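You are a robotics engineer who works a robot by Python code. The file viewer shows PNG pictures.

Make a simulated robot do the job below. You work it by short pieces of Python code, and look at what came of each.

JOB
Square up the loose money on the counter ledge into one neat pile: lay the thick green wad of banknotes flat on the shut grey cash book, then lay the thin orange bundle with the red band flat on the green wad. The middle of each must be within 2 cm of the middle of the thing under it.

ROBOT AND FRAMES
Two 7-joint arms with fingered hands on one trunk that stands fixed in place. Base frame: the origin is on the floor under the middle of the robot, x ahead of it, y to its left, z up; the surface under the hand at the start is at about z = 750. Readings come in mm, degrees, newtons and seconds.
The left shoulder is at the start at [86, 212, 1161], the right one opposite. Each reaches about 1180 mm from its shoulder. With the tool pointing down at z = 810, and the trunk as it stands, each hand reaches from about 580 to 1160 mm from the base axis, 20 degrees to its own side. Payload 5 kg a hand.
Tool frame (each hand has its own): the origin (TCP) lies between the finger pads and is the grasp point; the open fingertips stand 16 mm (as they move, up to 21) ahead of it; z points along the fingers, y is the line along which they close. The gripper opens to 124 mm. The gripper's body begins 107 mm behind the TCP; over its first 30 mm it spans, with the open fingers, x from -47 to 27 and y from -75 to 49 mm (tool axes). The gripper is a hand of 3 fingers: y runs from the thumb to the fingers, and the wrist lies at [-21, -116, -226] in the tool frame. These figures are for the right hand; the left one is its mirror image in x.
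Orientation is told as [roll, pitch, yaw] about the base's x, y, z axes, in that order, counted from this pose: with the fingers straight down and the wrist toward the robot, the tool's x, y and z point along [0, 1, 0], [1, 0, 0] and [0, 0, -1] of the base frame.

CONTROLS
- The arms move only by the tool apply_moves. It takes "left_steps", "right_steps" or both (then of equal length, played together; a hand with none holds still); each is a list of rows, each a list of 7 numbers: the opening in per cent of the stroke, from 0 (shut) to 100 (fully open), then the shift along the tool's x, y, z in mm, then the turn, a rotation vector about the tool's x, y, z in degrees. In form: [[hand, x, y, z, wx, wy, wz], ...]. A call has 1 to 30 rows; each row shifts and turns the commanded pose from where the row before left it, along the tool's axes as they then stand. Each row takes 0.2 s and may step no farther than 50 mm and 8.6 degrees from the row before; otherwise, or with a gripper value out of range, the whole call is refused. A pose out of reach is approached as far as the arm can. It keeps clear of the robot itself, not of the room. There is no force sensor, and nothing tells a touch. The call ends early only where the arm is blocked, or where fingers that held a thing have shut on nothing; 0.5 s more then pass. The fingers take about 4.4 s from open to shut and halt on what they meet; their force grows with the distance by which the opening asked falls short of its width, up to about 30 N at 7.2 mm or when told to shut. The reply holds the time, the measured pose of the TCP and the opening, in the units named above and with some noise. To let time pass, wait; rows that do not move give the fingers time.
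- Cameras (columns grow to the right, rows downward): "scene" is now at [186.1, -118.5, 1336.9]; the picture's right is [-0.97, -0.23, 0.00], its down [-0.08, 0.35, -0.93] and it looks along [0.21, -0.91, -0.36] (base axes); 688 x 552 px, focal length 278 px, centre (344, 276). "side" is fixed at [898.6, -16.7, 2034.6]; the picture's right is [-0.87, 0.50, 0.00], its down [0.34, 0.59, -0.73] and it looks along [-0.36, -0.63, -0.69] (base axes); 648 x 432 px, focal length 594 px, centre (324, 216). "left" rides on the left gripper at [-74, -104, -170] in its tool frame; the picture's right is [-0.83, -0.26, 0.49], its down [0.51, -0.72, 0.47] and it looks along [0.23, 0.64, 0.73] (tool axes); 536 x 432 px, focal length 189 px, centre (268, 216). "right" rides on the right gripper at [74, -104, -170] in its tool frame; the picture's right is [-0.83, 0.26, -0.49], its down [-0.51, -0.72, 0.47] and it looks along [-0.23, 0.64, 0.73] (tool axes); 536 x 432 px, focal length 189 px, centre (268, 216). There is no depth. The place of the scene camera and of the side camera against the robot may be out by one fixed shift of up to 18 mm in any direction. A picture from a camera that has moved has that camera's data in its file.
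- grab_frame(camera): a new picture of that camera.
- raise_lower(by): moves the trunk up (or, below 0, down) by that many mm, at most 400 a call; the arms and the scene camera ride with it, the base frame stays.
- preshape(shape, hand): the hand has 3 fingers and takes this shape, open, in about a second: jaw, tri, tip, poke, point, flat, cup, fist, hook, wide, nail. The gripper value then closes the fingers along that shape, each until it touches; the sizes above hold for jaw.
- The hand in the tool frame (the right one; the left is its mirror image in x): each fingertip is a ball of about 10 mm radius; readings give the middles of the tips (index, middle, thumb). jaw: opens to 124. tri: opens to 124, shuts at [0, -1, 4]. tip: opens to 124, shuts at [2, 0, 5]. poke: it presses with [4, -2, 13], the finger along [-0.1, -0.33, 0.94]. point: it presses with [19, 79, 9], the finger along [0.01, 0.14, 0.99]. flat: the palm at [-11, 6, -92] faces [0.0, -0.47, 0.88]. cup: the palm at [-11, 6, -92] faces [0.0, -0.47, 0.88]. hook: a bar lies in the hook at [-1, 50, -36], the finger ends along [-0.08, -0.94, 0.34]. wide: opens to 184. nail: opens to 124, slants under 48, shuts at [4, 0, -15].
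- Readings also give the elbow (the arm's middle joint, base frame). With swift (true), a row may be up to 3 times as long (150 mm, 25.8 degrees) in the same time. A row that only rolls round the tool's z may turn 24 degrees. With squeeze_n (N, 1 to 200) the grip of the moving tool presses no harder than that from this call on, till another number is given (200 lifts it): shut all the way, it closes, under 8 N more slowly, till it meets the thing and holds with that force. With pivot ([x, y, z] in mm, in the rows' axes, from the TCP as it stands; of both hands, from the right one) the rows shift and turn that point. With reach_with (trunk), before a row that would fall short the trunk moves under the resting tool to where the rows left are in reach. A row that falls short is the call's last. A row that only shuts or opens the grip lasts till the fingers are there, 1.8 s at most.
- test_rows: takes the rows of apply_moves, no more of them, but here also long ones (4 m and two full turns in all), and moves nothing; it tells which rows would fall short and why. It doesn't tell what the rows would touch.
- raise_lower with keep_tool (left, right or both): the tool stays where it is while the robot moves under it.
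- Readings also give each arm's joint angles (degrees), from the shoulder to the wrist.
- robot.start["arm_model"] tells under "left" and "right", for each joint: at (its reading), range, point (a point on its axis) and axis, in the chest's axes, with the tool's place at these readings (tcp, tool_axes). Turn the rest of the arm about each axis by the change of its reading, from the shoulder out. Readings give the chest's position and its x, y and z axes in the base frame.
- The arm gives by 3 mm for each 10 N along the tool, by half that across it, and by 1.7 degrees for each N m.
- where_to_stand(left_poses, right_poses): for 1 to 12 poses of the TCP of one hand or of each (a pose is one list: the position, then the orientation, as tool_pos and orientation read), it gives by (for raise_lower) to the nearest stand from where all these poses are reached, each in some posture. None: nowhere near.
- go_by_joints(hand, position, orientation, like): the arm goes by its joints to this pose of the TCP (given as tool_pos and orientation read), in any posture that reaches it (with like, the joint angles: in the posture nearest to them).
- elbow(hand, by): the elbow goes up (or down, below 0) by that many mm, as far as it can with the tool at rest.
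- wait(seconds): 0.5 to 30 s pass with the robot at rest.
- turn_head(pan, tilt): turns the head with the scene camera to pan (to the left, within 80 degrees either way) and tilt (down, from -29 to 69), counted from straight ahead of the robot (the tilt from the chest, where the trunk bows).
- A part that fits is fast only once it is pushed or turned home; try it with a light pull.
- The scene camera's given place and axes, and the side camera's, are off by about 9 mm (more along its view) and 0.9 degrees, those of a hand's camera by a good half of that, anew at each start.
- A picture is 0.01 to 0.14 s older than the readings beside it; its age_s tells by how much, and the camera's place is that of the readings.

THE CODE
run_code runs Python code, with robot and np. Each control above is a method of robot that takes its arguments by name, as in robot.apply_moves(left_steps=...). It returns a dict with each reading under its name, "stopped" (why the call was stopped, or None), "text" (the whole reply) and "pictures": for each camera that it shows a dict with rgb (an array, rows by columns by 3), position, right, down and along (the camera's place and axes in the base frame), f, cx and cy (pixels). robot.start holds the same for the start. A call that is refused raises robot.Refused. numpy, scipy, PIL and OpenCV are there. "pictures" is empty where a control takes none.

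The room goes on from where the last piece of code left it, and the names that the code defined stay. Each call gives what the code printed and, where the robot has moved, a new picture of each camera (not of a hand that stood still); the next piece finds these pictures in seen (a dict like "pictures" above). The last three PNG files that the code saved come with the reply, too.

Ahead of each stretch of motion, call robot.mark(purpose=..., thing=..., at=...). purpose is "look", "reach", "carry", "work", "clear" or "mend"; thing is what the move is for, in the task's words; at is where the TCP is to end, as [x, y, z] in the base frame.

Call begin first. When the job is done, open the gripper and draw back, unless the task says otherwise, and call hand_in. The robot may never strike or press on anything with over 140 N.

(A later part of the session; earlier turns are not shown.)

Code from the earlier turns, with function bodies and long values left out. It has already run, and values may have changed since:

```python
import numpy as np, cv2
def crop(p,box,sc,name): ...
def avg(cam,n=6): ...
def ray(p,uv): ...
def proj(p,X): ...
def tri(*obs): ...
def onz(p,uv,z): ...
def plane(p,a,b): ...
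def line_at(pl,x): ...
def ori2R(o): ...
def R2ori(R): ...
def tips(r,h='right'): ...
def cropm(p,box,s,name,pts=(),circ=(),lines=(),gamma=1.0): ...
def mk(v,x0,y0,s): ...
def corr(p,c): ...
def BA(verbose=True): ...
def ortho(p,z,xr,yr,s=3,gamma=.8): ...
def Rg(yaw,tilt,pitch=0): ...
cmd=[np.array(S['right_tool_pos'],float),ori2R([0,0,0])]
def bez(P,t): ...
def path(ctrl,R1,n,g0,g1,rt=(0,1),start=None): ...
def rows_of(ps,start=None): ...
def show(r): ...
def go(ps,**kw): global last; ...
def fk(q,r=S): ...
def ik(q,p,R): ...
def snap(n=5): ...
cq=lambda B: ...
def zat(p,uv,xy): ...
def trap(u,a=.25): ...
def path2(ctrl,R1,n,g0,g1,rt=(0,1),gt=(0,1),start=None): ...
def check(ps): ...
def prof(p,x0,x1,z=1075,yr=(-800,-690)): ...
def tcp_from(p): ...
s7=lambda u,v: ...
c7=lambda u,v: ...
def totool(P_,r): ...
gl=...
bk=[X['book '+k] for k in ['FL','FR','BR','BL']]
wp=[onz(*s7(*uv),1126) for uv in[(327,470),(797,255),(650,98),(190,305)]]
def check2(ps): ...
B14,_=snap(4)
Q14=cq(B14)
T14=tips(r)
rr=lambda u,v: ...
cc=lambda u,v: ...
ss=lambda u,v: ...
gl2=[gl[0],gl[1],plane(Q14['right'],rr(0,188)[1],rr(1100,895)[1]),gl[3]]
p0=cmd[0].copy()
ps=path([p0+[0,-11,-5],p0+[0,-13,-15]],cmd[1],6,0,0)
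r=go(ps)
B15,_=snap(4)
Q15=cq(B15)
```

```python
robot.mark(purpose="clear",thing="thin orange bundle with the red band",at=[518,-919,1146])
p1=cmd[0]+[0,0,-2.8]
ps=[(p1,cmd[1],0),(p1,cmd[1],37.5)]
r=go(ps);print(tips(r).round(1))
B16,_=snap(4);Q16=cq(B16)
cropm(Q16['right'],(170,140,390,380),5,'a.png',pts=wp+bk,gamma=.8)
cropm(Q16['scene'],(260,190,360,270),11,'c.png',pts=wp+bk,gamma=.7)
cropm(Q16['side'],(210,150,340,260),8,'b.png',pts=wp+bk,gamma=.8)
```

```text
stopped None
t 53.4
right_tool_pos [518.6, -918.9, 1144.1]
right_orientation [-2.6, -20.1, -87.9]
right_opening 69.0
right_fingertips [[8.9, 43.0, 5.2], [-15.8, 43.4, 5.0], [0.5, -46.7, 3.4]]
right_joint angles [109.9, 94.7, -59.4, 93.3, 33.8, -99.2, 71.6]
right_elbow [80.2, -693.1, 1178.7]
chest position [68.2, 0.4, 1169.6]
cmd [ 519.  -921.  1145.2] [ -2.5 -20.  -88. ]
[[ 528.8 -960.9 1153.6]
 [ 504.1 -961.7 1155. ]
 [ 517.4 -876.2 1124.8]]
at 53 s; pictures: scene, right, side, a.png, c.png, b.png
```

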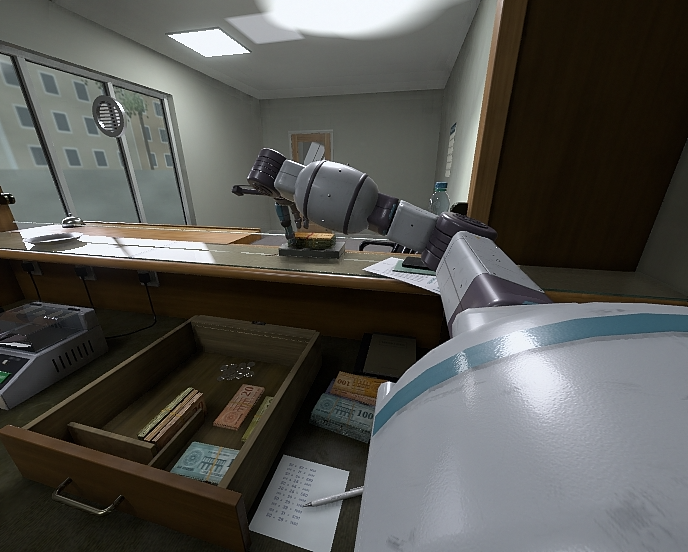

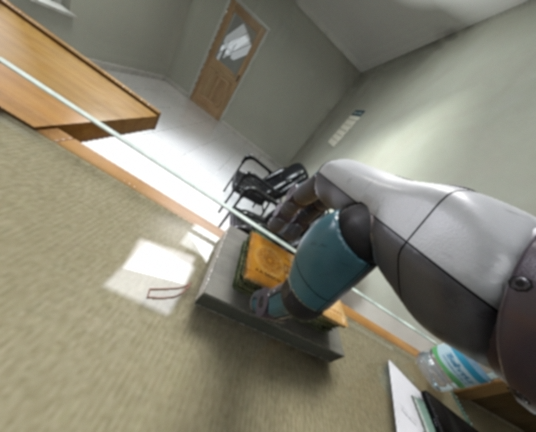

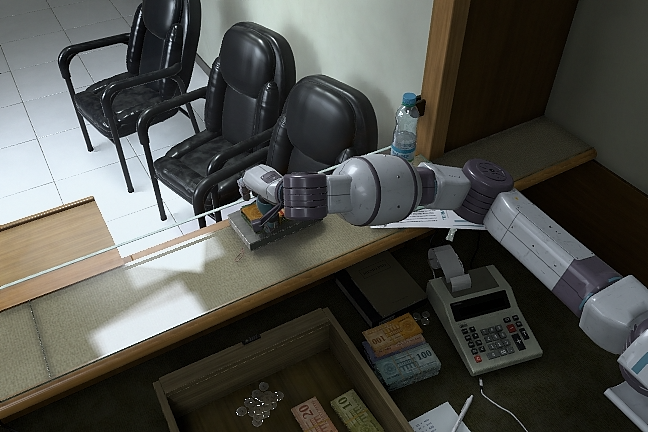

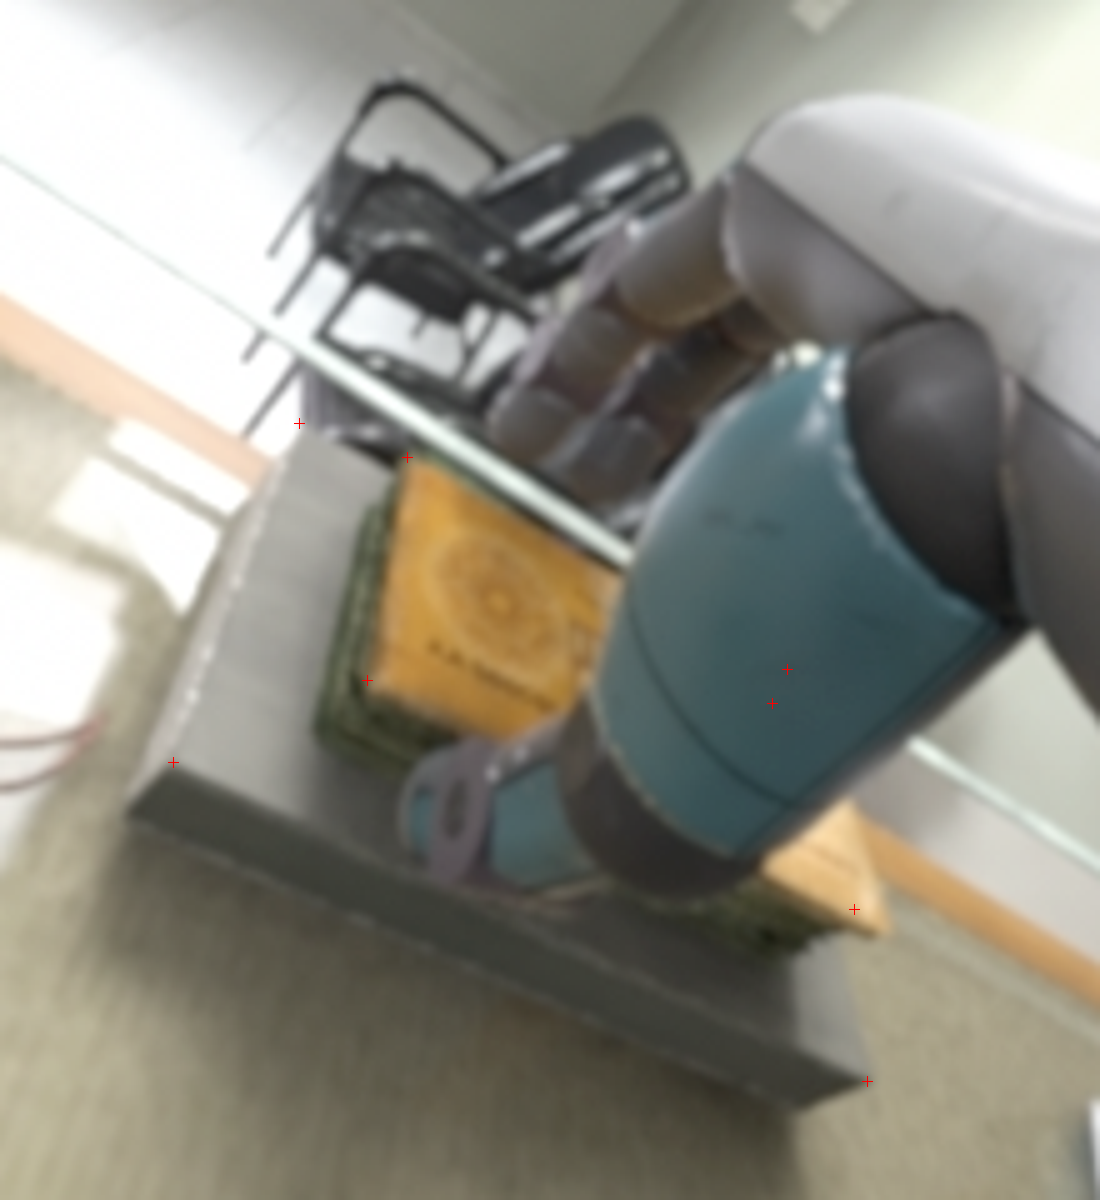

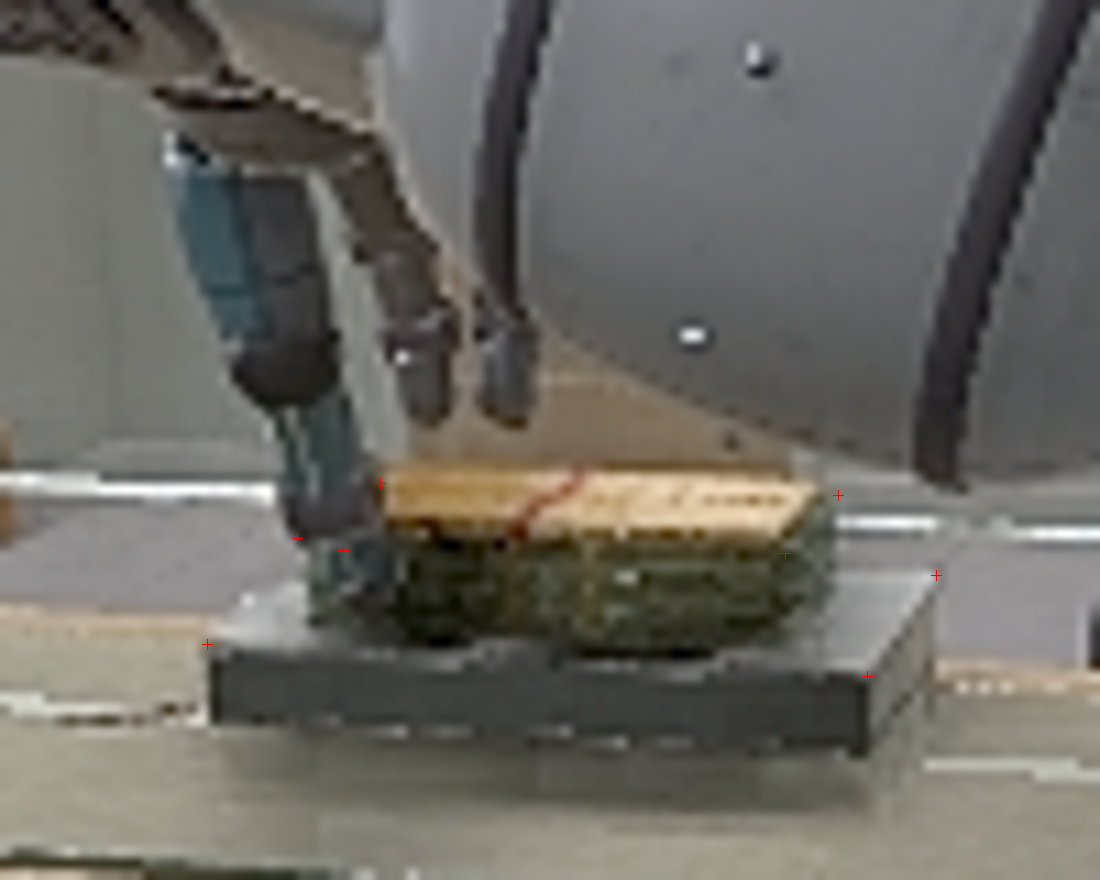

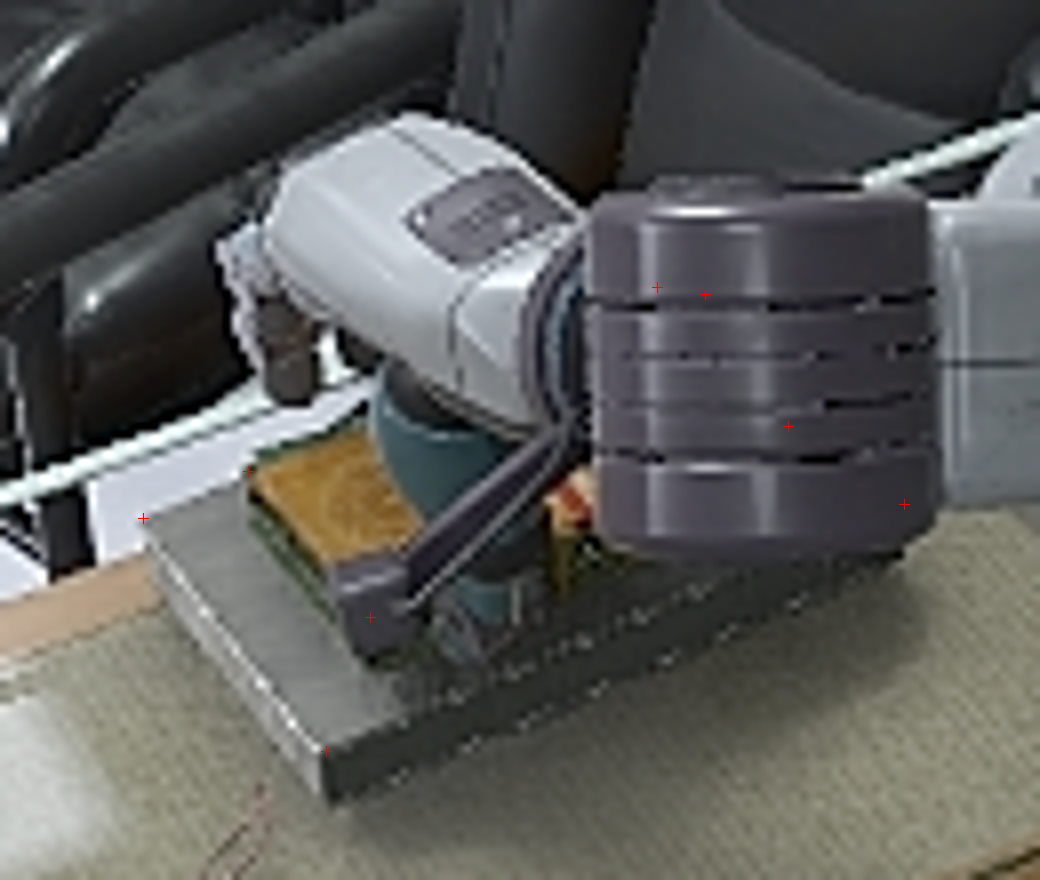

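```python
rr=lambda u,v:(Q16['right'],(170+u/5,140+v/5))
op=[onz(*rr(*uv),1130.5) for uv in[(410,460),(368,686),(890,935)]];print(np.round(op,1));oc2=(op[0]+op[2])/2;print(oc2,oc2-np.mean(wp,0))
ps=path2([[519,-885,1190],[505,-800,1225],[500,-730,1230]],Rg(-80,0,-28),14,37.5,66,rt=(.3,1),gt=(.35,1))
t=robot.test_rows(right_steps=rows_of(ps))['text'];print(t)
if np.linalg.norm((oc2-np.mean(wp,0))[:2])<12 and t.startswith('every row'):
    robot.mark(purpose="clear",thing="thin orange bundle with the red band",at=[500,-730,1230])
    r=go(ps)
    B17,_=snap(6);Q17=cq(B17)
    cropm(Q17['right'],(170,140,390,380),5,'a.png',pts=wp+bk,gamma=.8)
    cropm(Q17['scene'],(260,190,360,270),11,'c.png',pts=wp+bk,gamma=.7)
    cropm(Q17['side'],(220,175,340,255),9,'b.png',pts=wp+bk,gamma=.8)
```

```text
[[ 547.3 -955.1 1130.5]
 [ 543.6 -884.9 1130.5]
 [ 398.7 -895.9 1130.5]]
[ 473.0204298  -925.51295642 1130.5       ] [-1.81116989  6.81536873  4.5       ]
every row is in reach
right fingertips at the last pose, as now bent (base frame): [[515.0, -766.0, 1245.0], [491.0, -772.0, 1245.0], [492.0, -689.0, 1204.0]]
stopped None
t 56.8
right_tool_pos [500.3, -727.3, 1228.7]
right_orientation [-0.1, -28.0, -80.1]
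right_opening 122.1
right_fingertips [[8.5, 68.0, 5.7], [-16.7, 69.7, 4.4], [-0.4, -71.8, 2.0]]
right_joint angles [96.9, 96.2, -37.5, 120.3, 35.3, -115.3, 76.5]
right_elbow [70.2, -691.1, 1198.7]
chest position [68.0, 0.4, 1171.8]
cmd [ 500. -730. 1230.] [ -0. -28. -80.]
at 57 s; pictures: scene, right, side, a.png, c.png, b.png
```

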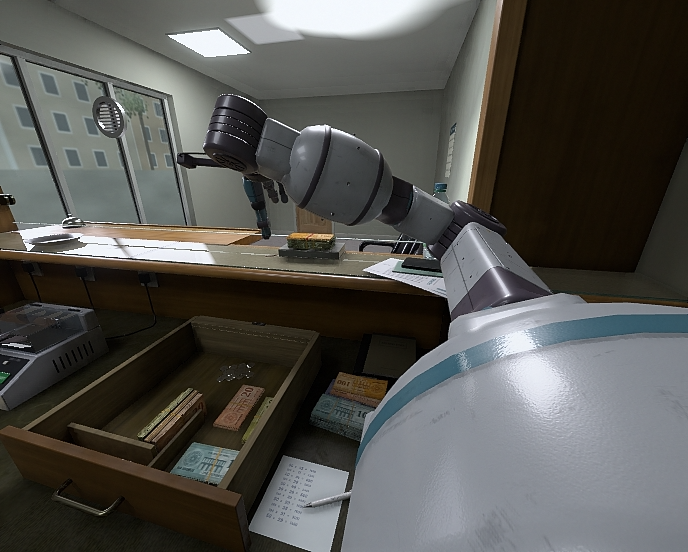

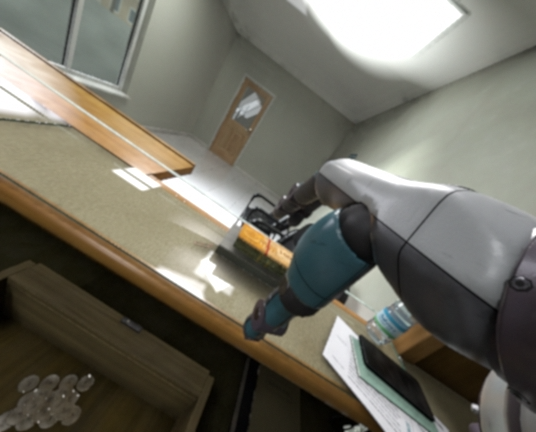

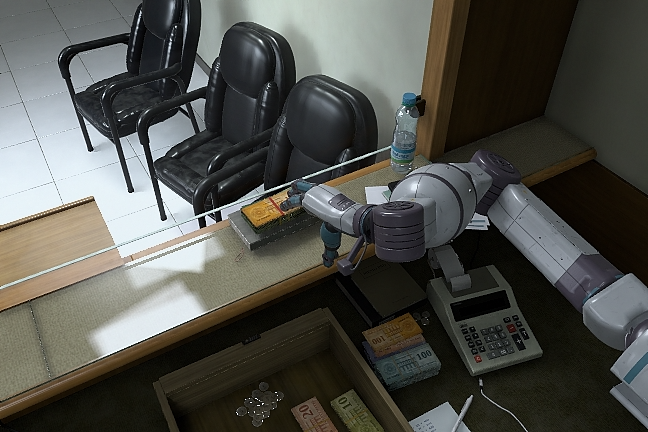

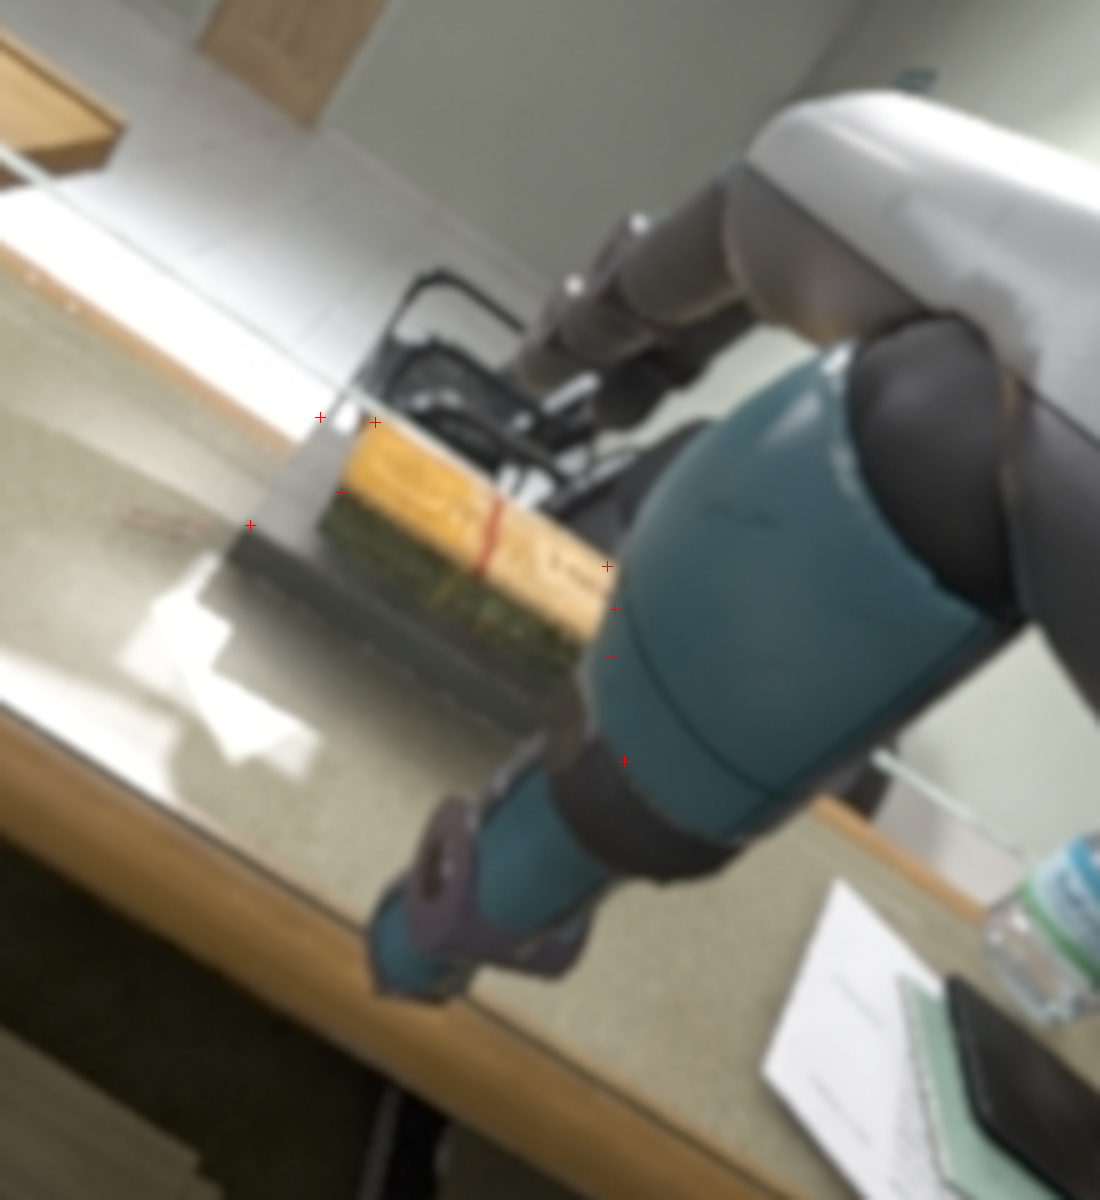

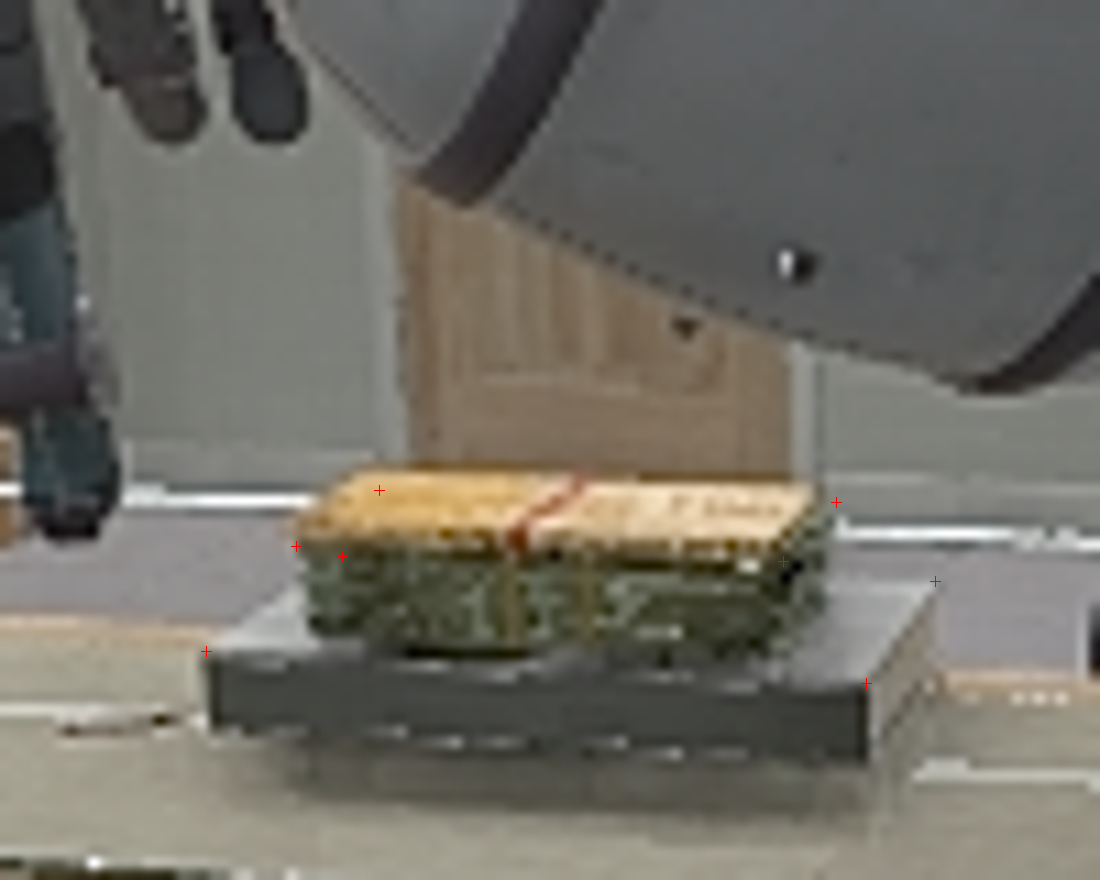

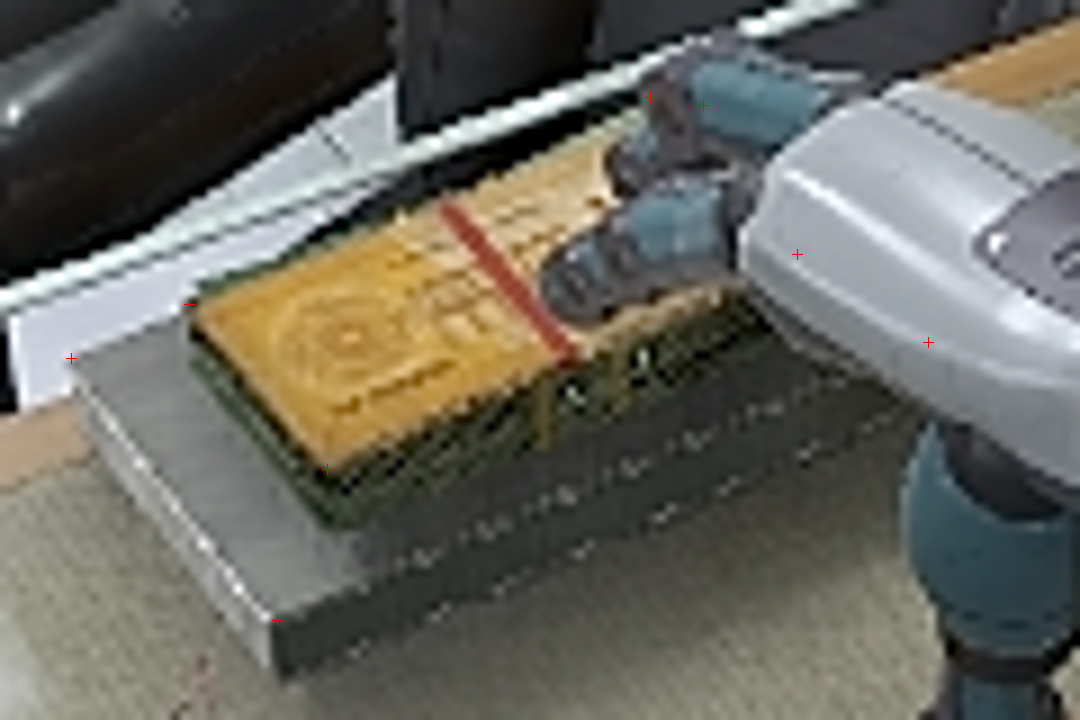

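```python
rr=lambda u,v:(Q17['right'],(170+u/5,140+v/5));cc=lambda u,v:(Q17['scene'],(260+u/11,190+v/11));ss=lambda u,v:(Q17['side'],(220+u/9,175+v/9))
F={}
for nm,ob in dict(bandf=[rr(482,572),cc(515,530),ss(568,355)],bandb=[rr(499,499),cc(582,482),ss(447,205)],FL=[rr(338,478),cc(290,520),ss(325,468)],BL=[rr(380,418),cc(362,472),ss(190,310)]).items():
    F[nm],e=tri(*ob);print(nm,F[nm],e)
mid=(F['bandf']+F['bandb'])/2;wc=np.mean(wp,0);bc=np.mean(bk,0)
print('orange-wad',(mid-wc).round(1),'wad-book',(wc-bc).round(1))
```

```text
bandf [ 476.  -888.3 1134.1] [1.1, 0.4, 0.9]
bandb [ 477.6 -953.2 1134.3] [0.8, 1.2, 1.4]
FL [ 544.6 -886.9 1132.7] [2.2, 2.7, 1.6]
BL [ 547.8 -953.8 1132.9] [1.9, 0.5, 1.8]
orange-wad [ 2.  11.6  8.2] wad-book [ 1.6  2.5 27.7]
at 57 s; pictures: none, as the robot has not moved
```

Request:
hand_in()

```text
Handed in.
```

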